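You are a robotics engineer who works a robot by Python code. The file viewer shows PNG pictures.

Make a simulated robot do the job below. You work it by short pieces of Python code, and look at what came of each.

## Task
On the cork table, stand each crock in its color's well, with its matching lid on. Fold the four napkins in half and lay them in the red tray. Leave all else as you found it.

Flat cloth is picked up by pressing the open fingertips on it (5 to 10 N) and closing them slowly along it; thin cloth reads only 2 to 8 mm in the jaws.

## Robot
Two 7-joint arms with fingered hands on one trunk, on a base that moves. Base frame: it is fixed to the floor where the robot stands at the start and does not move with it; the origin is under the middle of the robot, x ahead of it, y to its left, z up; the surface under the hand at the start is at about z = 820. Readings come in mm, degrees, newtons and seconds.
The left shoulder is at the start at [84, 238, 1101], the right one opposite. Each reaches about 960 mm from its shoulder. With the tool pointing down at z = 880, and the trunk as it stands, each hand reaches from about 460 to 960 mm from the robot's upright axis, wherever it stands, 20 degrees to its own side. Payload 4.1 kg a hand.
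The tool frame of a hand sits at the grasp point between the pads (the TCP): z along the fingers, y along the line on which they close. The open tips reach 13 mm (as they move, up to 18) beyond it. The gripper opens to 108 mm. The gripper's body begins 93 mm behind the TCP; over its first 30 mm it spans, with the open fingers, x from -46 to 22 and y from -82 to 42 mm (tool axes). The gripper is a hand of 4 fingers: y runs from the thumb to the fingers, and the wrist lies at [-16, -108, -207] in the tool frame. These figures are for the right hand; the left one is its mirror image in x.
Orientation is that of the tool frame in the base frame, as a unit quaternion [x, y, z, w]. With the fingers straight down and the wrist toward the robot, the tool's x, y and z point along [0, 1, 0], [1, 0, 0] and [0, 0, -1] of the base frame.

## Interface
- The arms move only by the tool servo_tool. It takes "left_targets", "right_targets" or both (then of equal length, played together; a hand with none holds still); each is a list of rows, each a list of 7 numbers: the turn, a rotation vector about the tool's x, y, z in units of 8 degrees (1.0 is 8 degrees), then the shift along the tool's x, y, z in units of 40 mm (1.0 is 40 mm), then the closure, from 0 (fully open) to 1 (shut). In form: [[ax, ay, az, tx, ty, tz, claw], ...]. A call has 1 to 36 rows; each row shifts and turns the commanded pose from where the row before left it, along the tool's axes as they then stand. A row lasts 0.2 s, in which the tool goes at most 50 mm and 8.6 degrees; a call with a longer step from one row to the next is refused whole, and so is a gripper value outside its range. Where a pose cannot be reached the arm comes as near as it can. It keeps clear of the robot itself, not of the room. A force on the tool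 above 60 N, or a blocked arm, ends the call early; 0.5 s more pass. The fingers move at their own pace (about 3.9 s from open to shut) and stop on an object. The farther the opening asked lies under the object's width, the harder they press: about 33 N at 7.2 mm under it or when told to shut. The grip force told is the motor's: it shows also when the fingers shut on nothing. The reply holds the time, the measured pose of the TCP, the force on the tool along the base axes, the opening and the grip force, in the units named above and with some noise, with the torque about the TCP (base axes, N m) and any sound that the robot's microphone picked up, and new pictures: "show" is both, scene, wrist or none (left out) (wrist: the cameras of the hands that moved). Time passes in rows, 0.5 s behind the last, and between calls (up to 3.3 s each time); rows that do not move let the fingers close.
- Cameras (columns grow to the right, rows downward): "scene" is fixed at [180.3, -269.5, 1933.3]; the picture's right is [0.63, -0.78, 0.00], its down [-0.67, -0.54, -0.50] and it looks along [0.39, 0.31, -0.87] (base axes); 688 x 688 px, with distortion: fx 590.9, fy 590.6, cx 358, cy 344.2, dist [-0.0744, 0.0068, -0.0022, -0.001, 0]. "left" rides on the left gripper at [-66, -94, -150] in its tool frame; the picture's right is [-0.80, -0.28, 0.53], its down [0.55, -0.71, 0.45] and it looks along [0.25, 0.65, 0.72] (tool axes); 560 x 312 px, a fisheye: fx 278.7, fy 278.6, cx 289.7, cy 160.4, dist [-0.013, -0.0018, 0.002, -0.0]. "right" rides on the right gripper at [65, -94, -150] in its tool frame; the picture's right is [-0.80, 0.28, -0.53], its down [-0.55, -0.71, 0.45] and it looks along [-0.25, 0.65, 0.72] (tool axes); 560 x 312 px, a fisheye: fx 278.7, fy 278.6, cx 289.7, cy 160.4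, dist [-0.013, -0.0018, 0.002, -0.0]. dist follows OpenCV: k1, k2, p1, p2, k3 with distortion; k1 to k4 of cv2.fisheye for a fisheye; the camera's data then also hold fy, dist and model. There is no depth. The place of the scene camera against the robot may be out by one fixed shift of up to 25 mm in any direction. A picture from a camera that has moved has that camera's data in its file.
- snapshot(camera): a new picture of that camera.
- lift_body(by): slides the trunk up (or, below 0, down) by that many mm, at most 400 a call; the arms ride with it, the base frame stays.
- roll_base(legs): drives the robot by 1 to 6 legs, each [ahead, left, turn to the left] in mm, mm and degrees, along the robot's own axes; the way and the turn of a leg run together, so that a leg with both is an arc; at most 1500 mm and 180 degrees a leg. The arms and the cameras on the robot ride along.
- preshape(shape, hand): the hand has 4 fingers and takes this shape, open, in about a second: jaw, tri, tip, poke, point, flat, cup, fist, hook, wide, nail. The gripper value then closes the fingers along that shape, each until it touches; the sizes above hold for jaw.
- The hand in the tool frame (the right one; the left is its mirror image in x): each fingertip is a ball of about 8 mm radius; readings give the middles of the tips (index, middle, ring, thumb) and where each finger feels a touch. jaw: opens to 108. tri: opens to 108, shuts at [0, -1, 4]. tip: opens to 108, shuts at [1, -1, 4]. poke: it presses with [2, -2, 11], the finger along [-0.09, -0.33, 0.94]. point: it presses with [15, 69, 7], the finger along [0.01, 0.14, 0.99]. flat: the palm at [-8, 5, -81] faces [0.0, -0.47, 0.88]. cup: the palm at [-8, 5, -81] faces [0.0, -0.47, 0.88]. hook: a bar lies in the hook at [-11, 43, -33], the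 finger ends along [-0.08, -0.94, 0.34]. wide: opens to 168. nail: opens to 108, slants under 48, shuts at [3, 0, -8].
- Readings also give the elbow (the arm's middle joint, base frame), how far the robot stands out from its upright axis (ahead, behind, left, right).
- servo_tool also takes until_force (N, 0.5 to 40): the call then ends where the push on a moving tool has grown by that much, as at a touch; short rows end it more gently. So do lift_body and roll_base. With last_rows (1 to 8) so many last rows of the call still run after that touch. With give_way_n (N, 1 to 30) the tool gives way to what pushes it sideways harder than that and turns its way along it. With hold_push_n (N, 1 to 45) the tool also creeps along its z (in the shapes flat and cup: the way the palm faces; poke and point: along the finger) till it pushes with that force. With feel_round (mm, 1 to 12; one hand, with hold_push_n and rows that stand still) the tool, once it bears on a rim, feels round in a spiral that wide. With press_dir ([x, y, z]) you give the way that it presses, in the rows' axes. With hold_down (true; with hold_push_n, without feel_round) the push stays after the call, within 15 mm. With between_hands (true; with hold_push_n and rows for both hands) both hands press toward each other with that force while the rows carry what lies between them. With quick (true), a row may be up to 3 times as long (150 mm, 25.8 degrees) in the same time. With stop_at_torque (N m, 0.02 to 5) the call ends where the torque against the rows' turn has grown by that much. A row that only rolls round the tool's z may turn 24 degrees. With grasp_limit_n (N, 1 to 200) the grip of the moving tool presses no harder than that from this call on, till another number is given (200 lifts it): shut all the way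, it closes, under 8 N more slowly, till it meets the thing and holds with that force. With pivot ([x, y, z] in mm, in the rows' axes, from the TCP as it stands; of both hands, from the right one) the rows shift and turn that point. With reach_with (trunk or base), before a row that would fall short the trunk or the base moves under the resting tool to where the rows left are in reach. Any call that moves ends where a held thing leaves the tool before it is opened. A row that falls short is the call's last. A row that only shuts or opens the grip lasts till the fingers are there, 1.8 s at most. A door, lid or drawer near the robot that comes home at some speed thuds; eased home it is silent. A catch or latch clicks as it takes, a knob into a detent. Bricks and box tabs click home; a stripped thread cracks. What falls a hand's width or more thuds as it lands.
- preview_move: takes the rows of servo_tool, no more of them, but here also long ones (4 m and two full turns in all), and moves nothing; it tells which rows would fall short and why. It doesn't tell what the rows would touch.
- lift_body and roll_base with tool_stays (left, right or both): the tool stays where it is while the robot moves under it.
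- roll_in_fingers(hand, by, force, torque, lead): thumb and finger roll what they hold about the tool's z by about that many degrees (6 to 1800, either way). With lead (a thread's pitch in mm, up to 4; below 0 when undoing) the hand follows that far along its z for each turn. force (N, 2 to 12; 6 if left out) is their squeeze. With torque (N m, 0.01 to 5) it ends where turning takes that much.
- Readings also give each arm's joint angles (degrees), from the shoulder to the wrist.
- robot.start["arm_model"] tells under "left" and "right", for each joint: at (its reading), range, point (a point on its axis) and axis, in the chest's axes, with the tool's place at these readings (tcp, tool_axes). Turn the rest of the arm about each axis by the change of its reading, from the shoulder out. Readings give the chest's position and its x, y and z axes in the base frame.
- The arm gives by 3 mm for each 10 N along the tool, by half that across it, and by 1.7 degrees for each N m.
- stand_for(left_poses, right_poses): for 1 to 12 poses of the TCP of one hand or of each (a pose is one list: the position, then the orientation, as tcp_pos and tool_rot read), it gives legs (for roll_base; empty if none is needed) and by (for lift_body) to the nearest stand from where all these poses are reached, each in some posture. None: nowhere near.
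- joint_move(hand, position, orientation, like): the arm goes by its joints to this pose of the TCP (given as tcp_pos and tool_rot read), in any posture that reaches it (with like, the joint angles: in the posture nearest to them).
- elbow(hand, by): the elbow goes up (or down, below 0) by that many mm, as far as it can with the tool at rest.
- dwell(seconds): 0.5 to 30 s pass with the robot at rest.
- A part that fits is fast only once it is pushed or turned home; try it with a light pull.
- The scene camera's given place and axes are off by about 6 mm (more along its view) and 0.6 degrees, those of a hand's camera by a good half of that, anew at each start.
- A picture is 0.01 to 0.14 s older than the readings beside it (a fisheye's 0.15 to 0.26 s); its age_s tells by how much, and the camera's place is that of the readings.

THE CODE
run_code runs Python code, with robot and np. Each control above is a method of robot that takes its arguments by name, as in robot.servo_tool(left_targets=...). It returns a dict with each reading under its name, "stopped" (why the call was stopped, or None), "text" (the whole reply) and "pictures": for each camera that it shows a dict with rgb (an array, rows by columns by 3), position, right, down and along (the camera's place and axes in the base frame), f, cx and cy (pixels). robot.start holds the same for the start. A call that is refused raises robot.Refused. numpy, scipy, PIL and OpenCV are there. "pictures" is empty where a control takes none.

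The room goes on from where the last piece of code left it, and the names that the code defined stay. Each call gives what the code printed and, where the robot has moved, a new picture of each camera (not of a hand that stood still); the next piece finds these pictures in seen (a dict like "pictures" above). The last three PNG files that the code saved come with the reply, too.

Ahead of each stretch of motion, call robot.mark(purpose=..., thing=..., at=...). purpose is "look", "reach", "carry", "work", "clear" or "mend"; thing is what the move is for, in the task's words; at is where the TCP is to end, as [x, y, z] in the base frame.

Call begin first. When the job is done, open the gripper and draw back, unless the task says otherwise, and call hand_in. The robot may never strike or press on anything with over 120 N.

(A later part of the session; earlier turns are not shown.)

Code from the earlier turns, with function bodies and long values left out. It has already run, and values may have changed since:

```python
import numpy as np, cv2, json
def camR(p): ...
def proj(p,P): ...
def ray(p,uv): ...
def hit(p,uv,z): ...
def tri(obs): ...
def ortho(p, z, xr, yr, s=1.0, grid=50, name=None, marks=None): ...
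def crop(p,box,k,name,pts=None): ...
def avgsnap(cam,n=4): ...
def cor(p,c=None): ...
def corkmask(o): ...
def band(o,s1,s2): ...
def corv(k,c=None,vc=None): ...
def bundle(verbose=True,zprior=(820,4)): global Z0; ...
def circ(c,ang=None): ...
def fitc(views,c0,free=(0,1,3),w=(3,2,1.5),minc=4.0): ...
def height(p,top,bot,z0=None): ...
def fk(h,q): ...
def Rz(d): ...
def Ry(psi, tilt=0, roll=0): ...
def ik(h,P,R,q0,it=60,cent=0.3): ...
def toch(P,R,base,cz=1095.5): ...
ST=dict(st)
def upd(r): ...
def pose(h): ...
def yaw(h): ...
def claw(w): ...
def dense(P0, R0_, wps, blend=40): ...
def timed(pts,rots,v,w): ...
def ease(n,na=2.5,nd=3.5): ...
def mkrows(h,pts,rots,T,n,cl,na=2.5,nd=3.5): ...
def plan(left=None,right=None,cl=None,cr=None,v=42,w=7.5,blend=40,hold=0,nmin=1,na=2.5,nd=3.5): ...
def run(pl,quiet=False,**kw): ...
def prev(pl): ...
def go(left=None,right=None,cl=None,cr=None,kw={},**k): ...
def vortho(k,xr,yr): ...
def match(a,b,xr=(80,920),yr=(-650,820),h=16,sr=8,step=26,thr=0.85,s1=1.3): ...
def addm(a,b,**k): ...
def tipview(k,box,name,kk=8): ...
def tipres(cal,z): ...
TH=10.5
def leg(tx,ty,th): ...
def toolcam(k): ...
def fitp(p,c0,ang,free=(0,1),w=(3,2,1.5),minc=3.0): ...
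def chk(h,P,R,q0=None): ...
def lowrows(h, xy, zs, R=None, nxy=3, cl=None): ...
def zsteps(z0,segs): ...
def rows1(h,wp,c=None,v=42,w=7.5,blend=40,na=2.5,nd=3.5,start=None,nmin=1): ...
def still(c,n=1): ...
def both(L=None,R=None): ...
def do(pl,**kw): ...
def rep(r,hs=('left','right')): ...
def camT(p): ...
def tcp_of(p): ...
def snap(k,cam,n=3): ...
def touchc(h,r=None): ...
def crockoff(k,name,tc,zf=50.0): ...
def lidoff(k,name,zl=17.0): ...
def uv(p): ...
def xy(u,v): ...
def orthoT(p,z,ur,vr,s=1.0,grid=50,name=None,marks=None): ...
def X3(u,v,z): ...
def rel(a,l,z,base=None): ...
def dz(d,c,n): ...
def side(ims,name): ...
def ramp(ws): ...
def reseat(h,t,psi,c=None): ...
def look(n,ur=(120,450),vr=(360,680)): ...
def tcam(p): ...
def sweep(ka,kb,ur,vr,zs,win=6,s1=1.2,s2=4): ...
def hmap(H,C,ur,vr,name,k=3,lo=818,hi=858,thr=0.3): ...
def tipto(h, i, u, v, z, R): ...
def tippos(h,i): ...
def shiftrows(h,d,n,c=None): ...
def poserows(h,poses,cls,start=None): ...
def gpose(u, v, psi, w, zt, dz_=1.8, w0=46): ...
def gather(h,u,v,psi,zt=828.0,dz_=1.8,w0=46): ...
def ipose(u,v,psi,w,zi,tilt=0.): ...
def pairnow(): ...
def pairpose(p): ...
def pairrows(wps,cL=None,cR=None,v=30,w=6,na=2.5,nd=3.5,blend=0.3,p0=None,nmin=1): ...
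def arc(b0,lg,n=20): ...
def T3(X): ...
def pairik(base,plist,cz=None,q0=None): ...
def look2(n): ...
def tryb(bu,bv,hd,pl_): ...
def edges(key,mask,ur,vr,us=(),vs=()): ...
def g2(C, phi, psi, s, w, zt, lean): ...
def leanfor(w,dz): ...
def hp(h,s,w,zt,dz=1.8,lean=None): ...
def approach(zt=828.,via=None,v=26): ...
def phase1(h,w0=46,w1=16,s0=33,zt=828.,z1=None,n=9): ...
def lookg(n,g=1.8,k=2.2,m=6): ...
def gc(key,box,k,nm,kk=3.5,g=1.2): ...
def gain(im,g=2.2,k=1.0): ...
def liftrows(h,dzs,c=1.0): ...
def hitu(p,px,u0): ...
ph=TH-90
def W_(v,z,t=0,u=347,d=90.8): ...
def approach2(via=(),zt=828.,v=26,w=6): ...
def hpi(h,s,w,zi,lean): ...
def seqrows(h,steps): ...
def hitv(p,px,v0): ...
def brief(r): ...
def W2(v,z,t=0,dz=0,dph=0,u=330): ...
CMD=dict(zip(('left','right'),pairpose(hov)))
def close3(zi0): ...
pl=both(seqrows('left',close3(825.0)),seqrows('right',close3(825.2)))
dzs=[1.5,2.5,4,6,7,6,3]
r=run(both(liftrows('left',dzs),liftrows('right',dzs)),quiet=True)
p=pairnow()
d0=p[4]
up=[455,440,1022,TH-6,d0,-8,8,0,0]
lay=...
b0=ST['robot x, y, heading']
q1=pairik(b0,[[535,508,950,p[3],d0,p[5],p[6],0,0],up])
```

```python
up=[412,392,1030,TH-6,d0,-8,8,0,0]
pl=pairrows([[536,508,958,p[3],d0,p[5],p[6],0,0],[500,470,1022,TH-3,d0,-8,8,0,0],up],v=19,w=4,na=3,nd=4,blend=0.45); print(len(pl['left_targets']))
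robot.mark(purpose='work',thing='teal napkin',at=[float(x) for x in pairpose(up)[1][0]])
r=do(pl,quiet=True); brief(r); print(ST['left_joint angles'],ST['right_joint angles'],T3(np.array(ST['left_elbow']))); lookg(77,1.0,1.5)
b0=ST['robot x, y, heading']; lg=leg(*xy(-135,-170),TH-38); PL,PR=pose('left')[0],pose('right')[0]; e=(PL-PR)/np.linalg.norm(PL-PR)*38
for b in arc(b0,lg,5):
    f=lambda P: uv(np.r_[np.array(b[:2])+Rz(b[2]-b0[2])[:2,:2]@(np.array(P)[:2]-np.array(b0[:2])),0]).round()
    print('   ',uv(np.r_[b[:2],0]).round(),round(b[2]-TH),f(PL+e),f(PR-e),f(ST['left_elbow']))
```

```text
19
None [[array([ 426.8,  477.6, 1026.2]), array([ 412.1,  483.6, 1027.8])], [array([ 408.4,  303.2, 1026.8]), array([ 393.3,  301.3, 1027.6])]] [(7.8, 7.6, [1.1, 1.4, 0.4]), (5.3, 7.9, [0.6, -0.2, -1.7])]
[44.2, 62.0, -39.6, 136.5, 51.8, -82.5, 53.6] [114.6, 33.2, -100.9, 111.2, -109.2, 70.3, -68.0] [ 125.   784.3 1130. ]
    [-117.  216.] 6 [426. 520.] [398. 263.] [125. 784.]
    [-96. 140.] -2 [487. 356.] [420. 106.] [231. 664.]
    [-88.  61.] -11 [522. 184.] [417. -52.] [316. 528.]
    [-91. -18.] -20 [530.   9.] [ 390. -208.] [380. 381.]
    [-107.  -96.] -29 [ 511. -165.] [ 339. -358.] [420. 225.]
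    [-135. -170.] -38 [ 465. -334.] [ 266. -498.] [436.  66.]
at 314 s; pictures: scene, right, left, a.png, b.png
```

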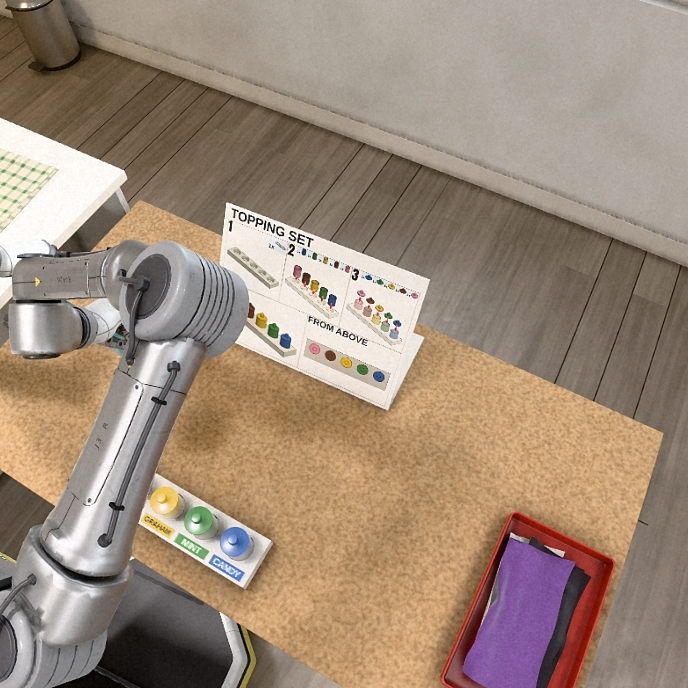

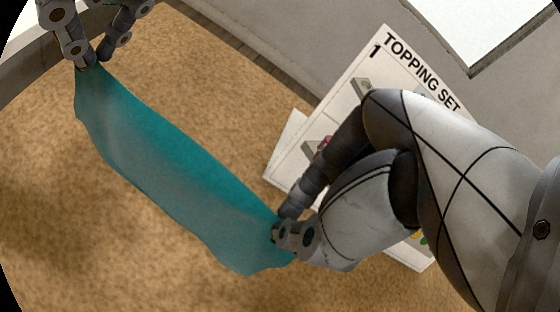

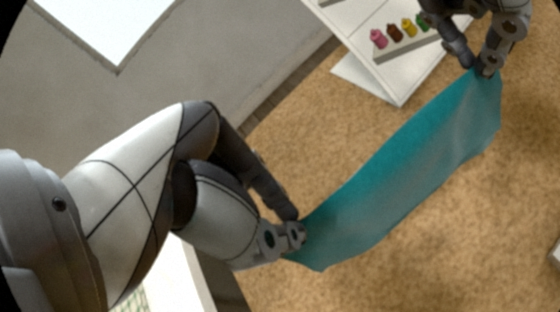

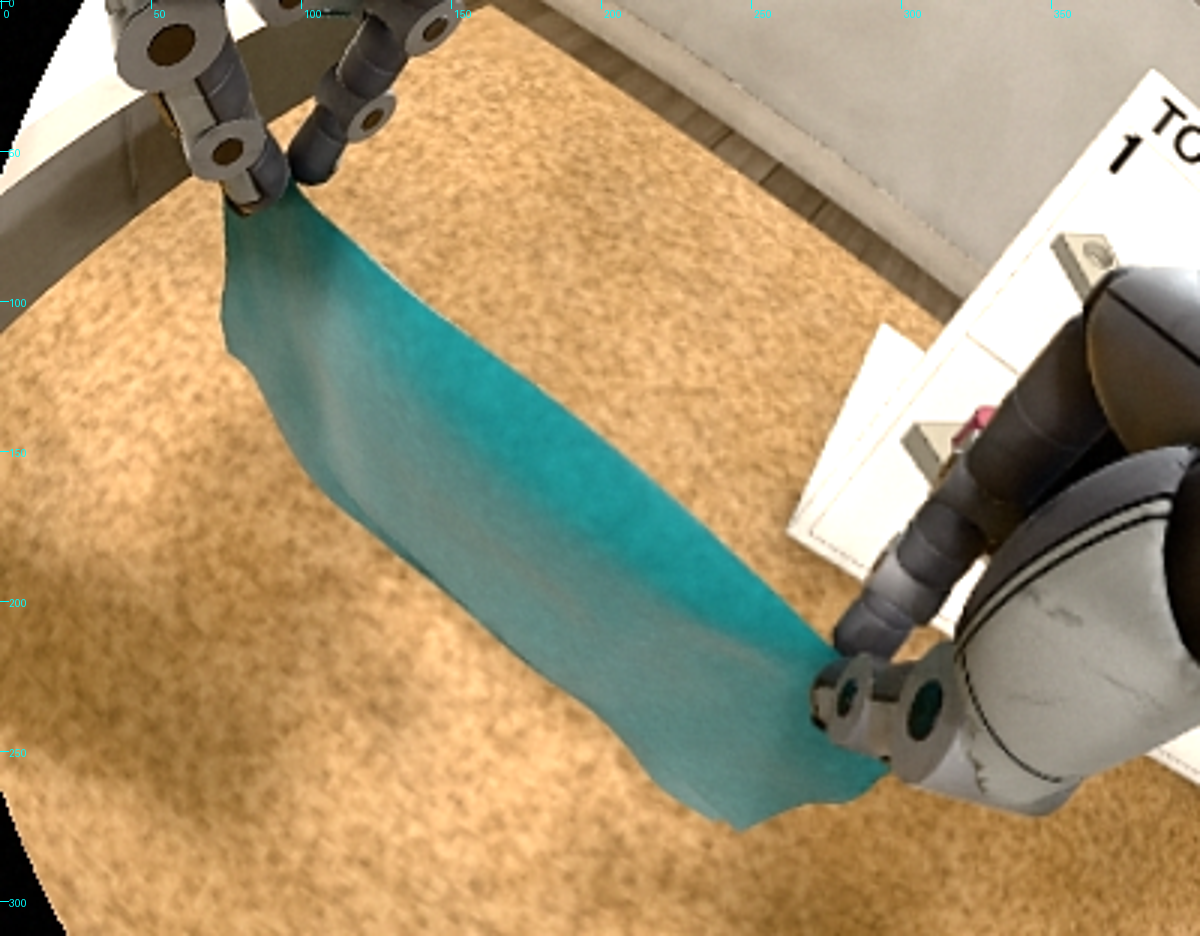

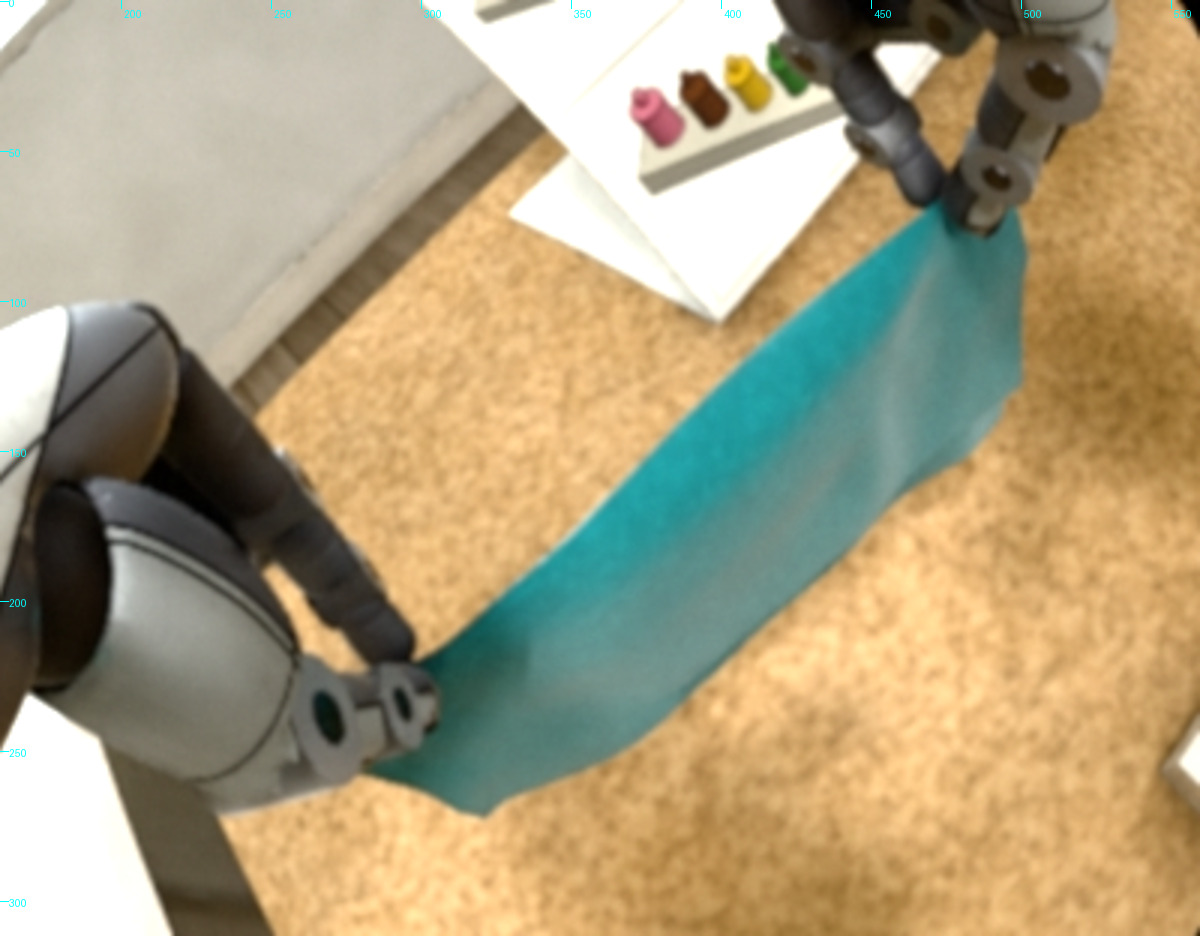

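```python
A,B=corv('R77'),corv('L77')
for a,b in [((247,277),(500,128)),((75,116),(321,272)),((218,258),(483,153))]:
    X,e=tri([(A,a),(B,b)]); print(T3(X),e)
robot.mark(purpose='carry',thing='teal napkin',at=[float(x) for x in X3(295,-474,1030)])
r=upd(robot.roll_base(legs=[lg])); brief(r); print(ST['robot x, y, heading'],uv(np.r_[ST['robot x, y, heading'][:2],0]),pairnow().round(1))
lookg(78,1.0,1.5)
side([gain(orthoT(corv(k),849,(150,550),(-680,-380),1.8),1,1.4) for k in ('L78','R78','S72')],'c.png')
```

```text
[389.8 269.5 905.1] [array([-0.2,  0.3]), array([-0.2, -0.2])]
[424.6 519.9 909.9] [array([ 0., -0.]), array([0., 0.])]
[391.7 305.3 901.2] [array([-1.3,  1.7]), array([-1.3, -1.6])]
None [[array([ 426.3, -373.5, 1026.5]), array([ 420.2, -358.8, 1028.1])], [array([ 289.6, -482.5, 1026.9]), array([ 277.5, -473.2, 1027.7])]] [(7.8, 7.7, [1.4, 1.0, 1.8]), (5.1, 8.1, [0.4, 0.2, -1.0])]
[-108.2, -196.8, -28.5] [-142.25213242 -173.78668195] [ 354.7 -423.4 1030.   -41.    90.6   -7.8    8.4    0.     0. ]
settled by [ 0.6  0.4 -0. ]
at 319 s; pictures: scene, right, left, a.png, b.png, c.png
```

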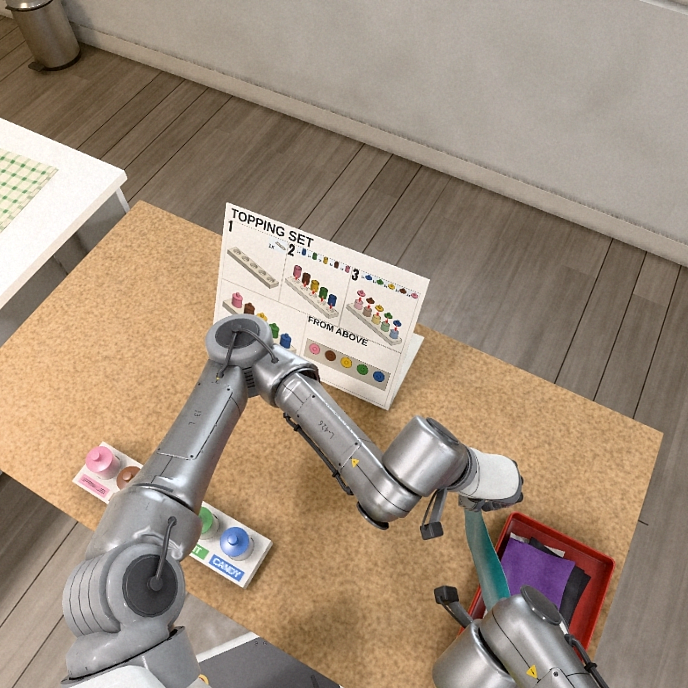

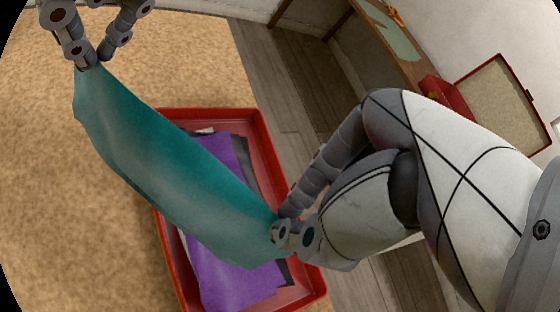

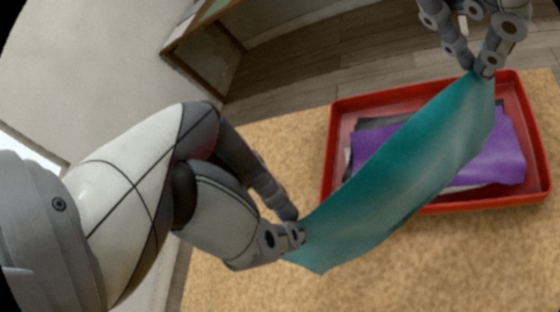

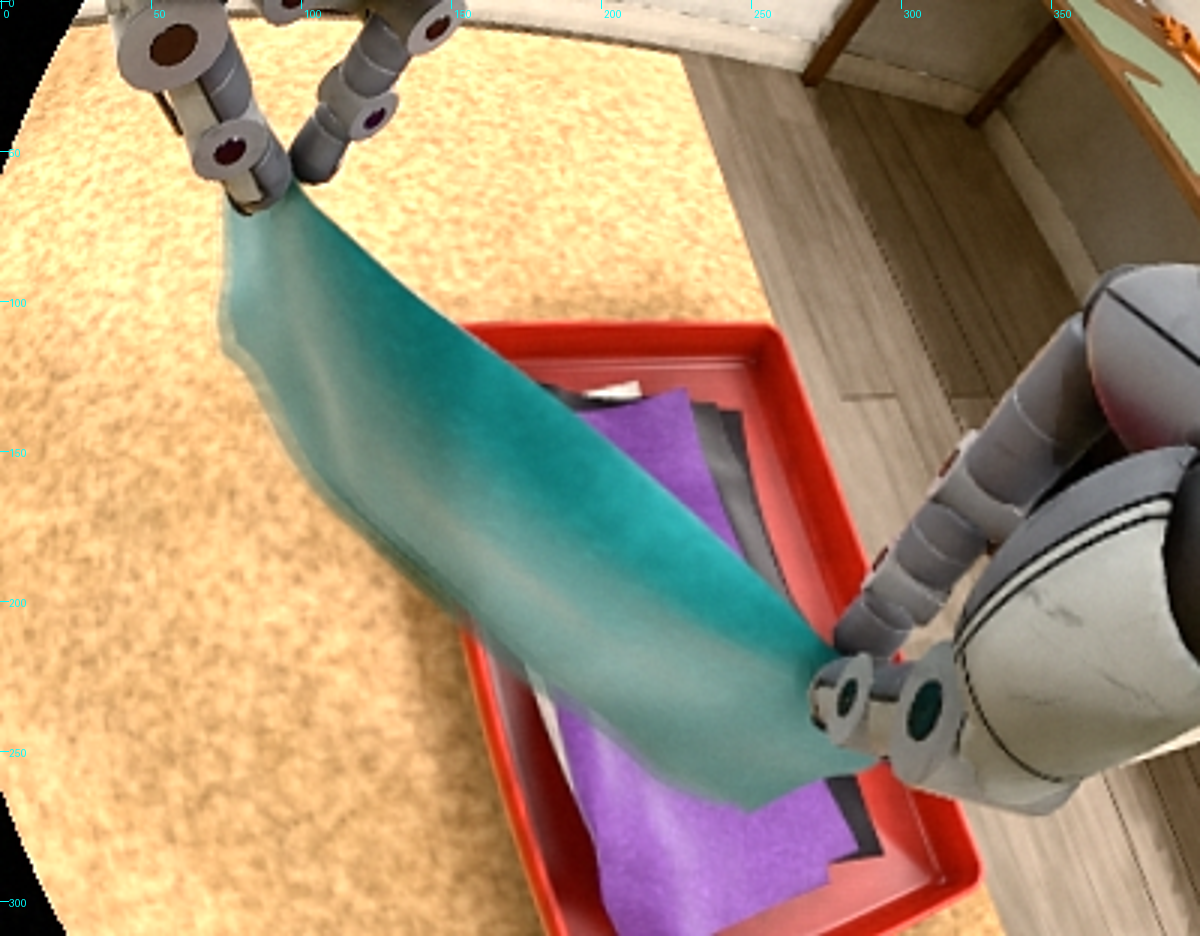

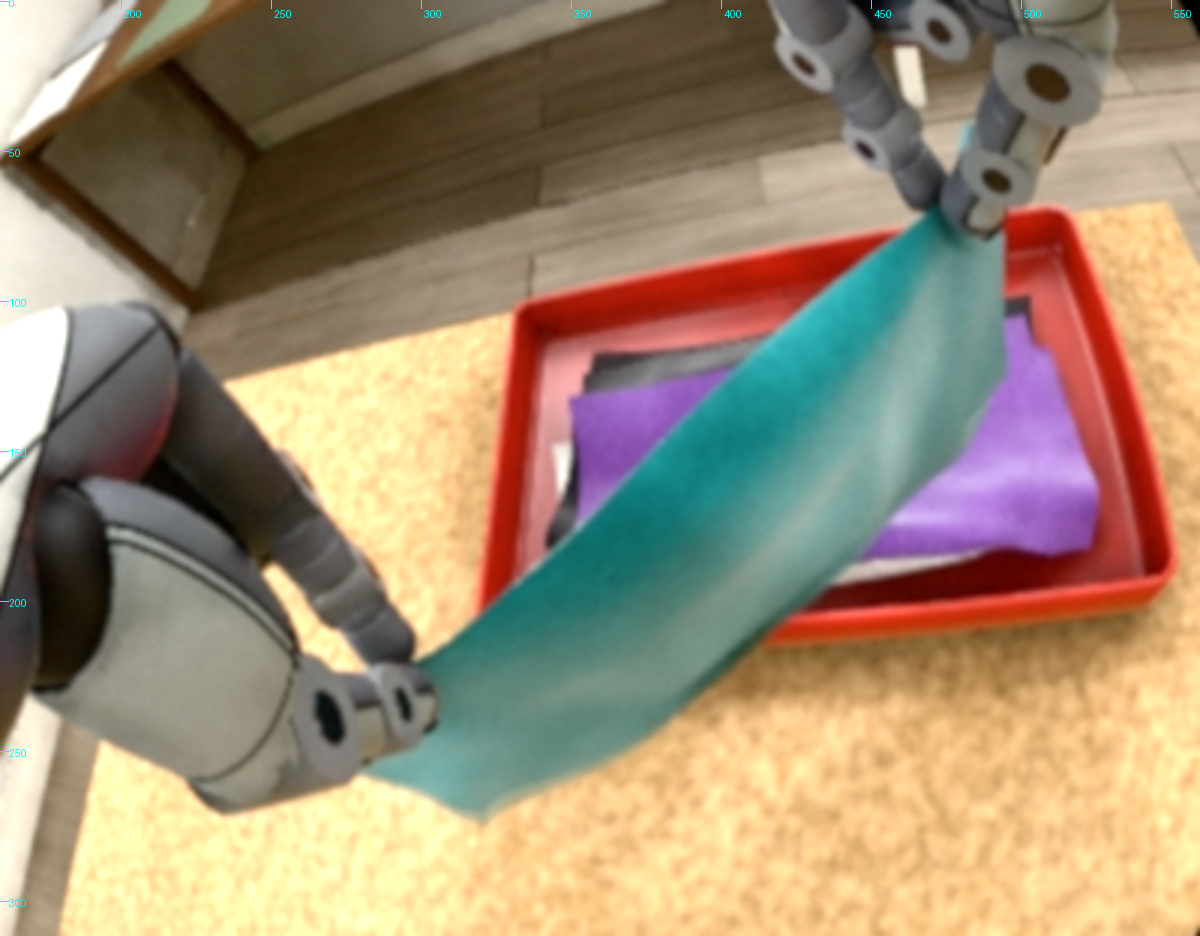

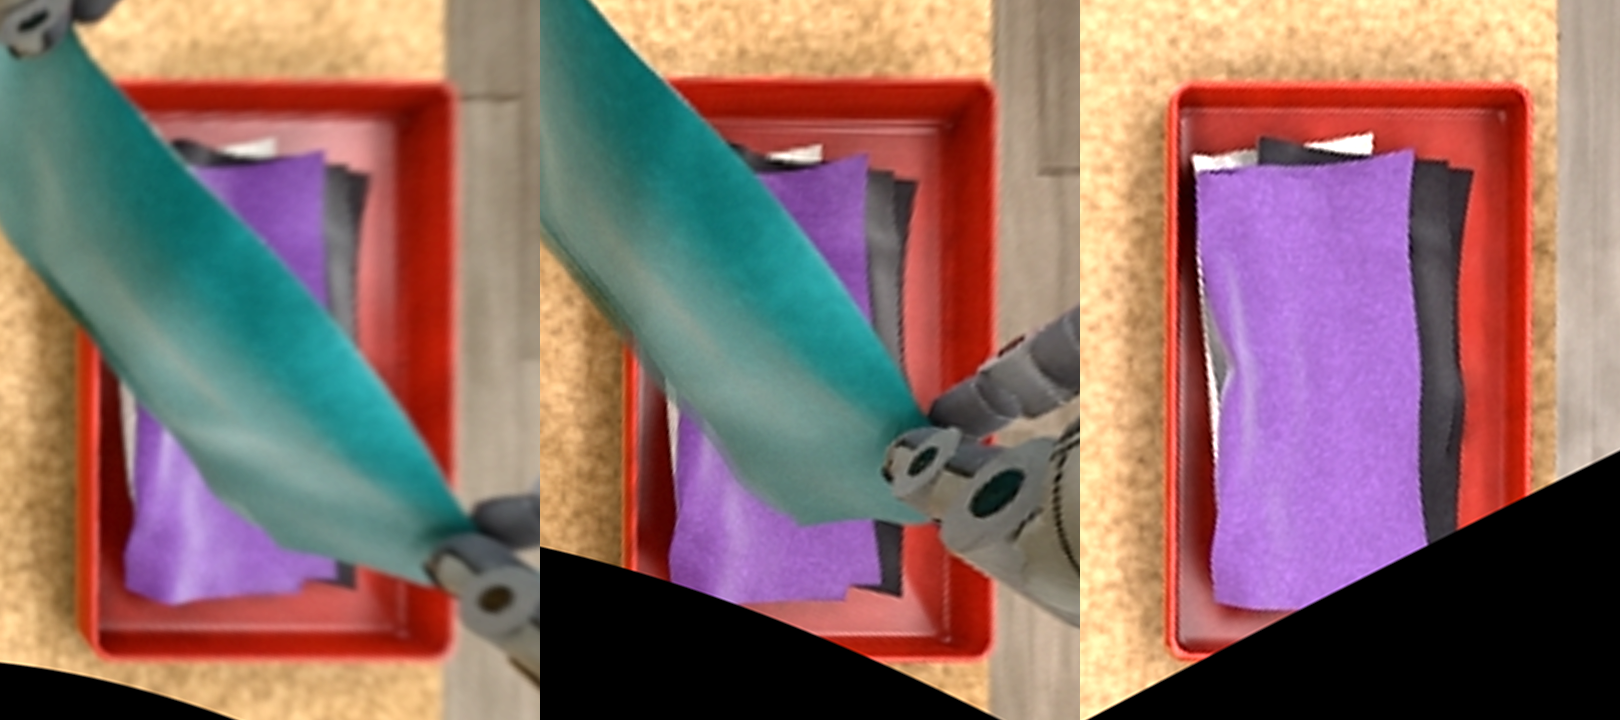

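```python
def W3(v,z,t=0,u=341): return [u,v,z,ph,d0,-8,8,t,0]
hang=W3(-468,1016)
pl=pairrows([[343,-458,1028,TH-82,d0,-8,8,0,0],hang],v=18,w=3.6,na=3,nd=5,blend=0.45); print(len(pl['left_targets']))
robot.mark(purpose='carry',thing='teal napkin',at=[float(x) for x in pairpose(hang)[1][0]])
r=do(pl,quiet=True); brief(r); lookg(79,1.0,1.5,8); snap('S79','scene',4); gc('S79',(420,480,688,688),4,'c.png',1.3,1.0)
```

```text
15
None [[array([ 427.2, -473.6, 1012.6]), array([ 431.5, -458.4, 1014.2])], [array([ 252.7, -473.6, 1012.6]), array([ 249.1, -458.8, 1013.4])]] [(7.8, 8.1, [0.8, 2.4, 2.0]), (5.1, 8.3, [-0.1, 0.1, -1.7])]
settled by [0.6 0.1 0. ]
at 322 s; pictures: scene, right, left, a.png, b.png, c.png
```

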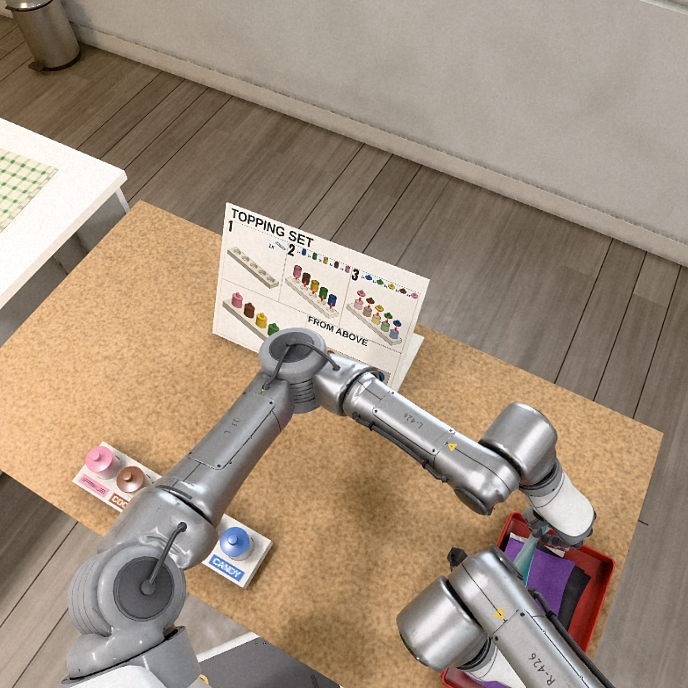

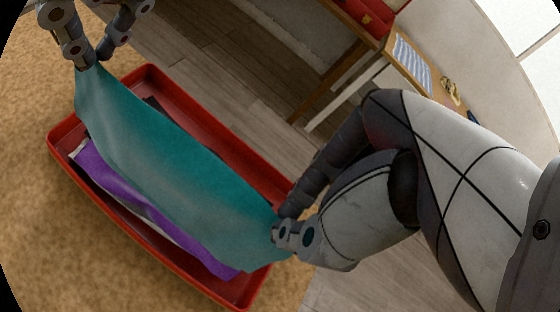

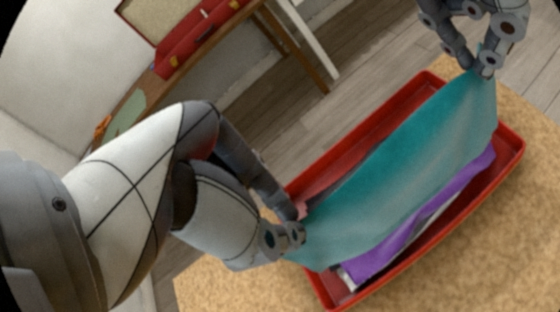

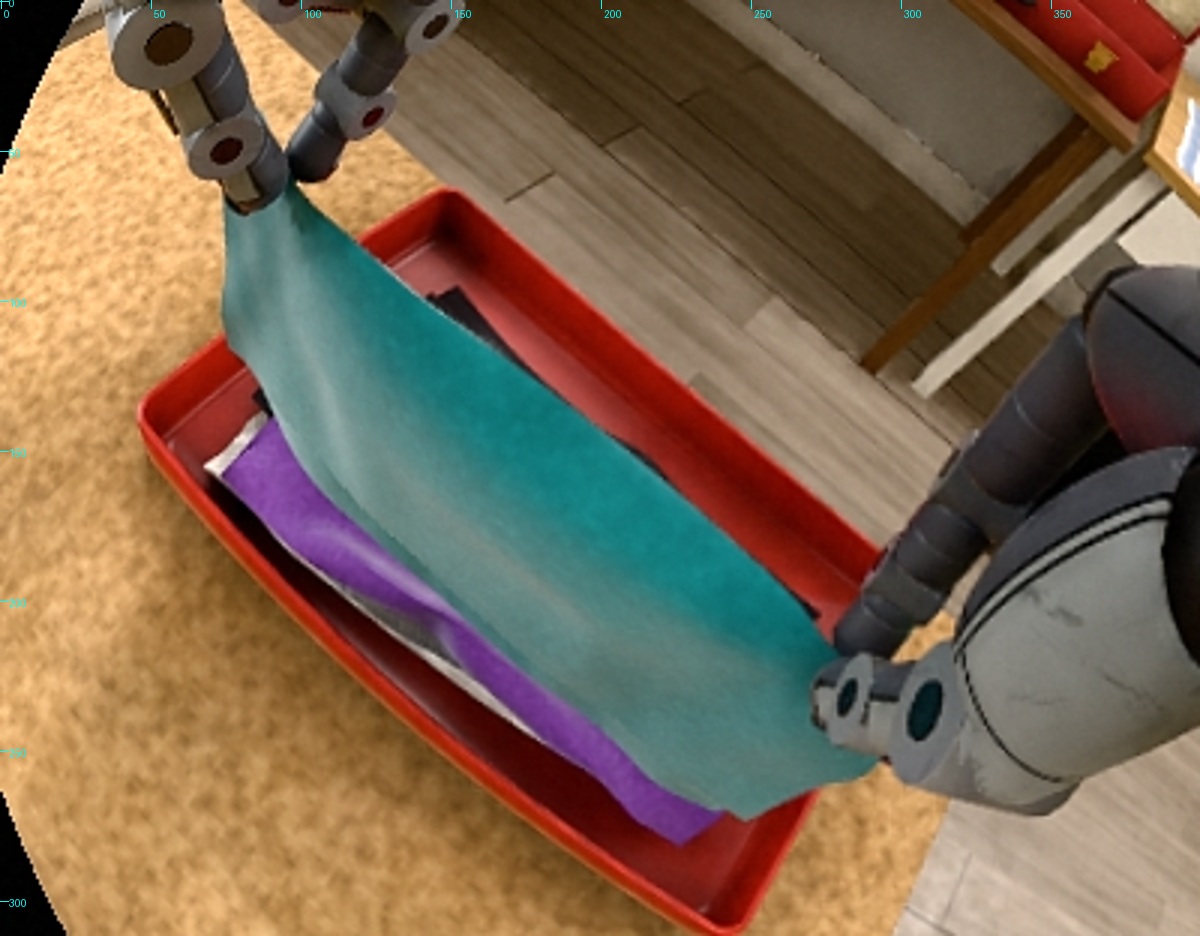

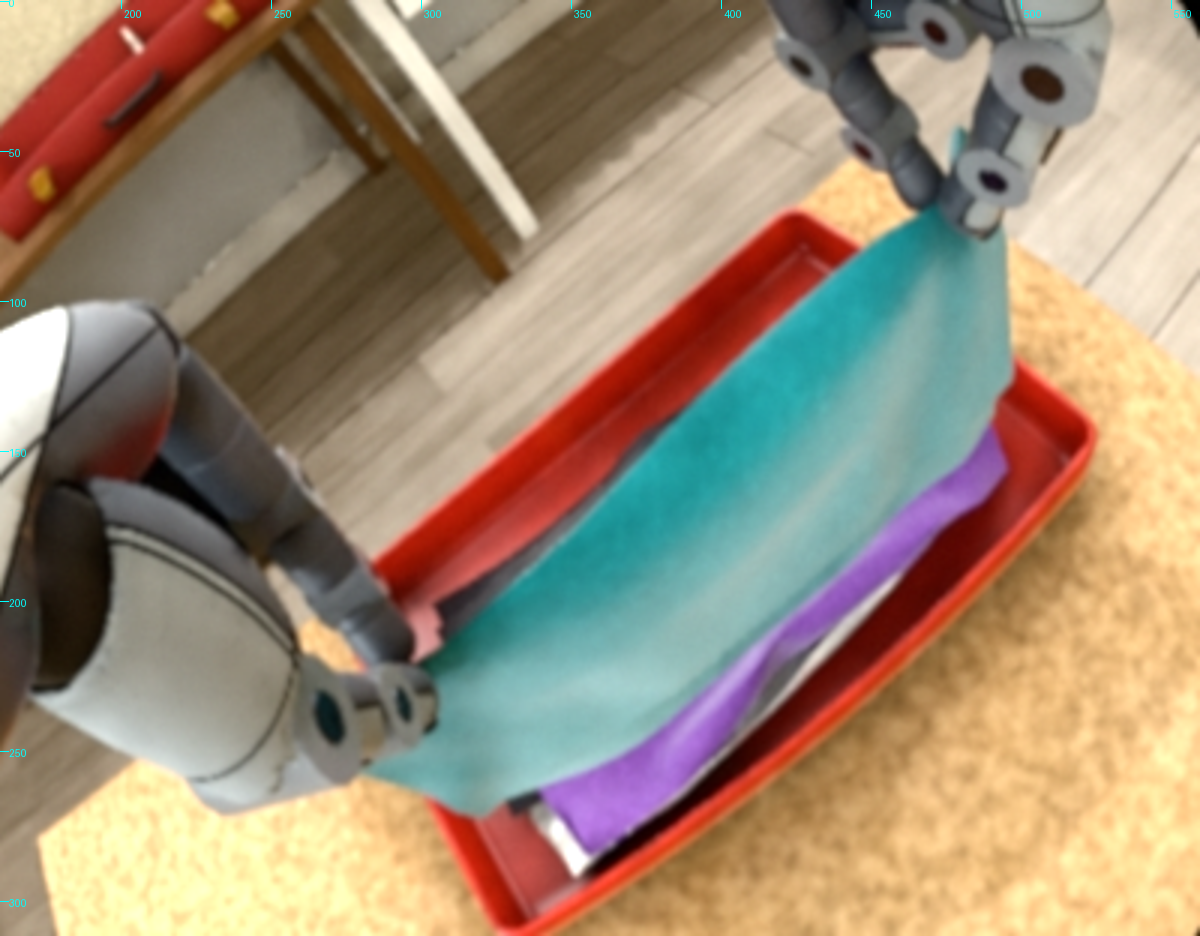

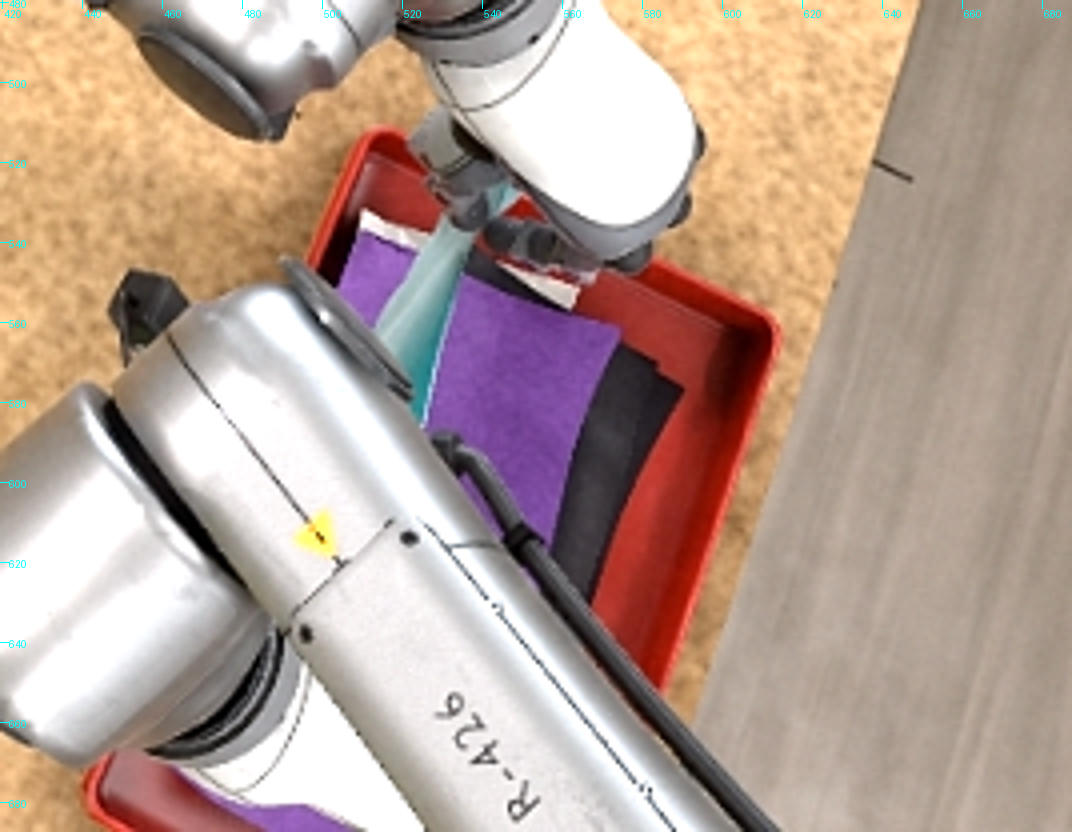

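```python
import inspect
print(pairnow())
lookg(80,1.0,1.5)
```

```text
[ 340.69934655 -467.88734123 1015.925       -79.67790275   90.60637298   -7.7640404     8.44940377    0.            0.305     ]
at 322 s; pictures: a.png, b.png
```

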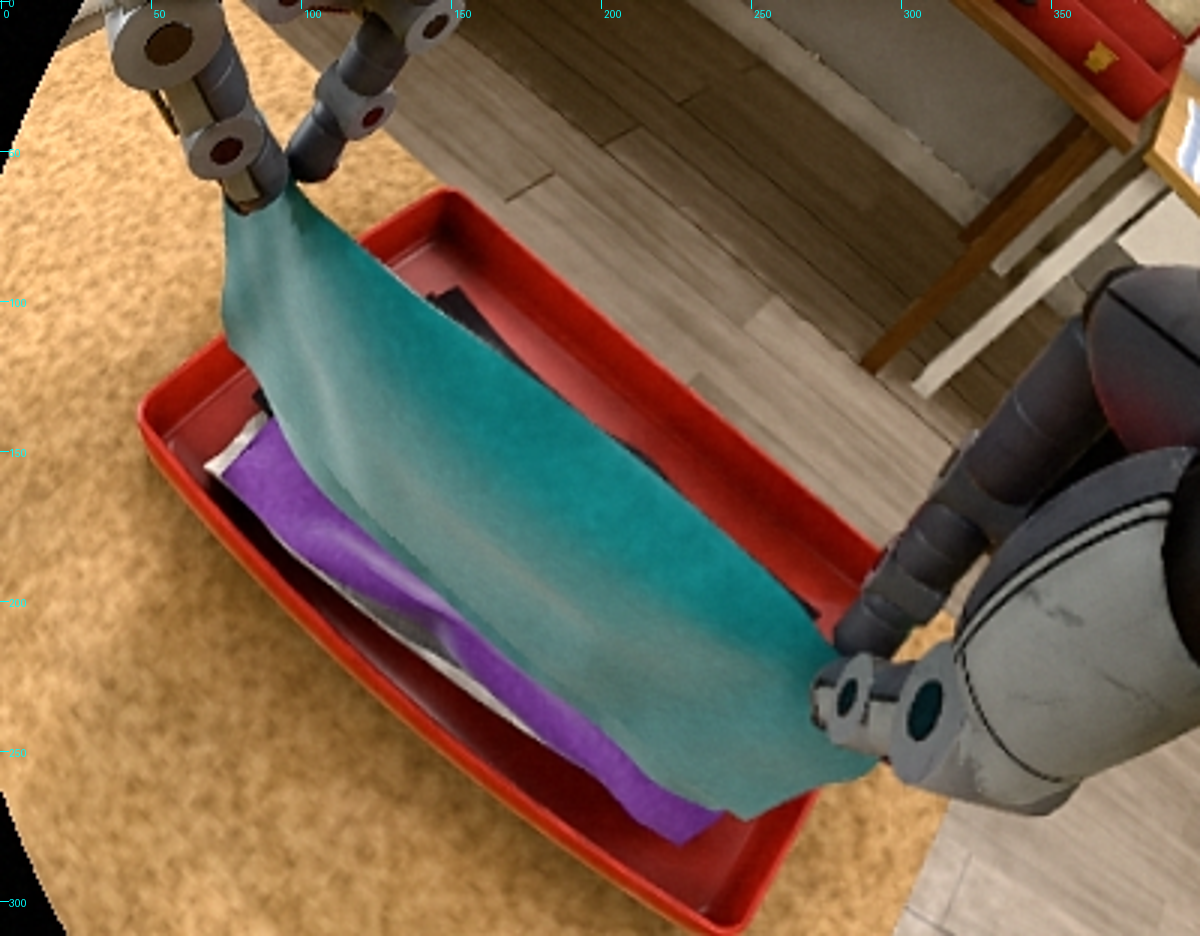

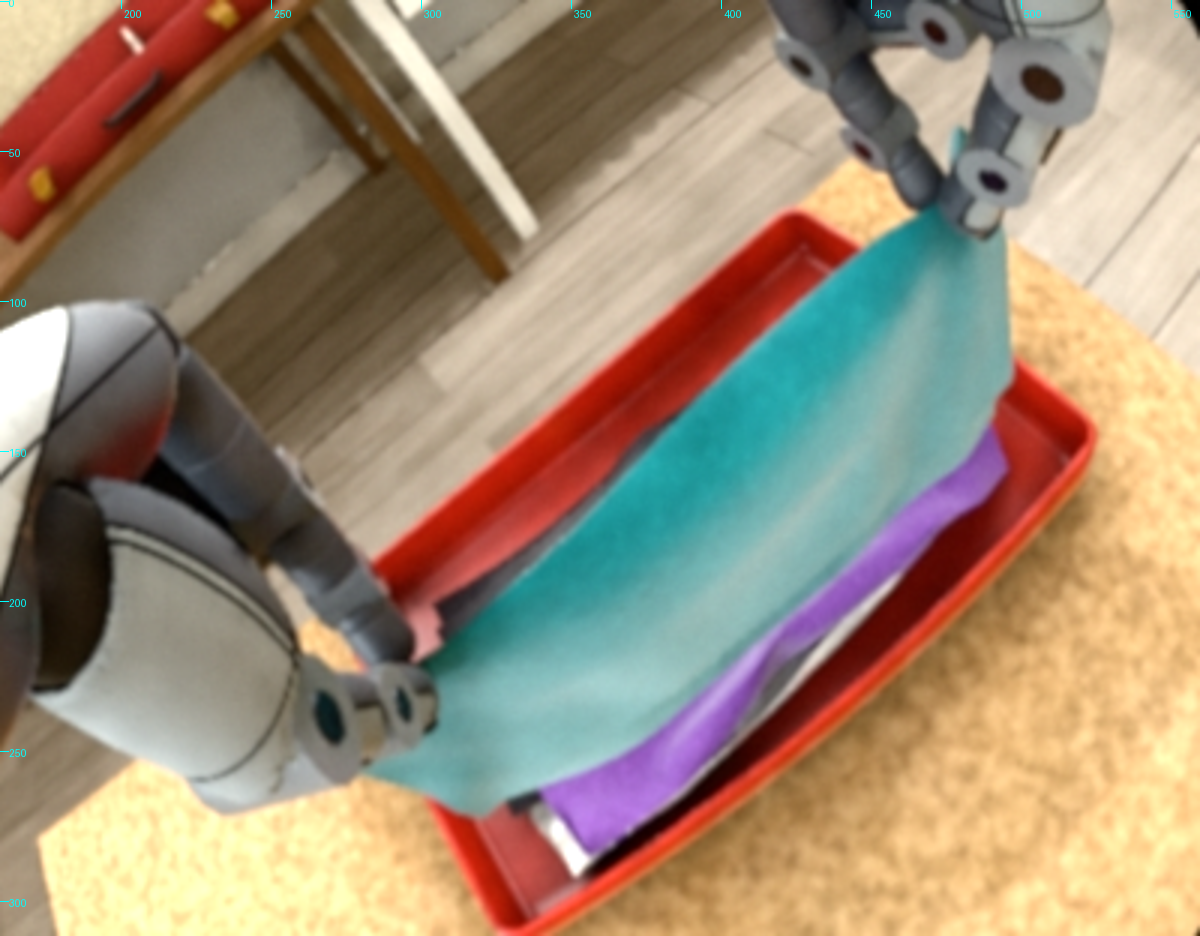

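```python
robot.mark(purpose="carry",thing="teal napkin",at=[float(x) for x in X3(341,-588,860)])
mid=W3(-514,934,-5)
pl=pairrows([W3(-472,997),W3(-480,986),W3(-481,974),mid],v=11,w=4,nd=2.5,blend=0.4)
print(len(pl['left_targets']))
r=do(pl); brief(r)
lookg(81,1.0,1.5); snap('S81','scene',4)
```

```text
12
t 325.1 stopped: None
  left [ 518.6 -426.8  934. ] yaw -87.6 z [-0.01   0.082 -0.997] F [1.5, 2.2, 1.5] w 7.8 g 8.3 
     q [55.3, 42.6, -51.2, 103.3, 68.1, -68.2, 4.4] elb [442.0, -5.0, 1100.0] 
     tips [[-2.7, 5.9, 3.6], [9.2, -2.7, -64.2], [27.8, -4.9, -71.1], [-0.5, -9.8, 2.0]] touch None mean None
  right [ 340.1 -459.8  934. ] yaw -71.6 z [-0.013  0.083 -0.996] F [0.0, -0.4, 0.0] w 5.1 g 8.1 
     q [104.7, 27.0, -106.0, 103.4, -102.5, 80.5, -37.5] elb [186.0, -624.0, 1349.0] 
     tips [[1.9, 6.1, 3.1], [-8.7, -3.5, -63.6], [-27.4, -3.8, -70.5], [0.5, -9.1, 2.3]] touch None mean None
   stopped : None
   text : time_s: 325.1
left_tcp_pos: [518.6, -426.8, 934.0]
left_tool_rot: [0.999, 0.021, -0.004, -0.041]
left_ft_force: [1.5, 2.2, 1.5]
left_ft_torque: [-0.29, 0.07, 0.08]
left_width: 7.8
left_grasp_force: 8.3
left_shape: tip
left_fingertips: [[-2.7, 5.9, 3.6], [9.2, -2.7, -64.2], [27.8, -4.9, -71.1], [-0.5, -9.8, 2.0]]
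left_joint angles: [55.3, 42.6, -51.2, 103.3, 68.1, -68.2, 4.4]
left_elbow: [442.0, -5.0, 1100.0]
right_tcp_pos: [340.1, -459.8, 934.0]
right_tool_rot: [0.986, 0.159, 0.0, -0.042]
right_ft_force: [0.0, -0.4, 0.0]
right_ft_torque: [0.17, -0.05, 0.07]
right_width: 5.1
right_grasp_force: 8.1
right_shape: tip
right_fingertips: [[1.9, 6.1, 3.1], [-8.7, -3.5, -63.6], [-27.4, -3.8, -70.5], [0.5, -9.1, 2.3]]
right_joint angles: [104.7, 27.0, -106.0, 103.4, -102.5, 80.5, -37.5]
right_elbow: [186.0, -624.0, 1349.0]
left joints allow a turn about the tool's z of: [170.0, -20.0]
right joints allow a turn about the tool's z of: [360.0, -210.0]
trunk travel left (down, up): [-734.0, 206.0]
robot x, y, heading: [-108.1, -196.7, -28.5]
stands out: [720.0, 290.0, 510.0, 320.0]
chest position: [-101.2, -195.5, 1227.4]
chest axes: [[0.8791, -0.4766, -0.0047], [0.4766, 0.8791, -0.001], [0.0046, -0.0014, 1.0]]
   time_s : 325.1
   left_tcp_pos : [518.6, -426.8, 934.0]
   left_tool_rot : [0.999, 0.021, -0.004, -0.041]
   left_ft_force : [1.5, 2.2, 1.5]
   left_ft_torque : [-0.29, 0.07, 0.08]
   left_width : 7.8
   left_grasp_force : 8.3
   left_shape : tip
   left_fingertips : [[-2.7, 5.9, 3.6], [9.2, -2.7, -64.2], [27.8, -4.9, -71.1], [-0.5, -9.8, 2.0]]
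   left_joint angles : [55.3, 42.6, -51.2, 103.3, 68.1, -68.2, 4.4]
   left_elbow : [442.0, -5.0, 1100.0]
   right_tcp_pos : [340.1, -459.8, 934.0]
   right_tool_rot : [0.986, 0.159, 0.0, -0.042]
   right_ft_force : [0.0, -0.4, 0.0]
   right_ft_torque : [0.17, -0.05, 0.07]
   right_width : 5.1
   right_grasp_force : 8.1
   right_shape : tip
   right_fingertips : [[1.9, 6.1, 3.1], [-8.7, -3.5, -63.6], [-27.4, -3.8, -70.5], [0.5, -9.1, 2.3]]
   right_joint angles : [104.7, 27.0, -106.0, 103.4, -102.5, 80.5, -37.5]
   right_elbow : [186.0, -624.0, 1349.0]
   trunk travel left (down, up) : [-734.0, 206.0]
   robot x, y, heading : [-108.1, -196.7, -28.5]
   stands out : [720.0, 290.0, 510.0, 320.0]
   chest position : [-101.2, -195.5, 1227.4]
   chest axes : [[0.8791, -0.4766, -0.0047], [0.4766, 0.8791, -0.001], [0.0046, -0.0014, 1.0]]
None [[array([ 428.7, -519.3,  929.9]), array([ 433. , -504.3,  932.8])], [array([ 253.3, -519.6,  930.4]), array([ 249.9, -504.8,  932.5])]] [(7.8, 8.3, [1.5, 2.2, 1.5]), (5.1, 8.1, [0.0, -0.4, 0.0])]
settled by [0.5 0.1 0.1]
at 325 s; pictures: scene, right, left, a.png, b.png
```

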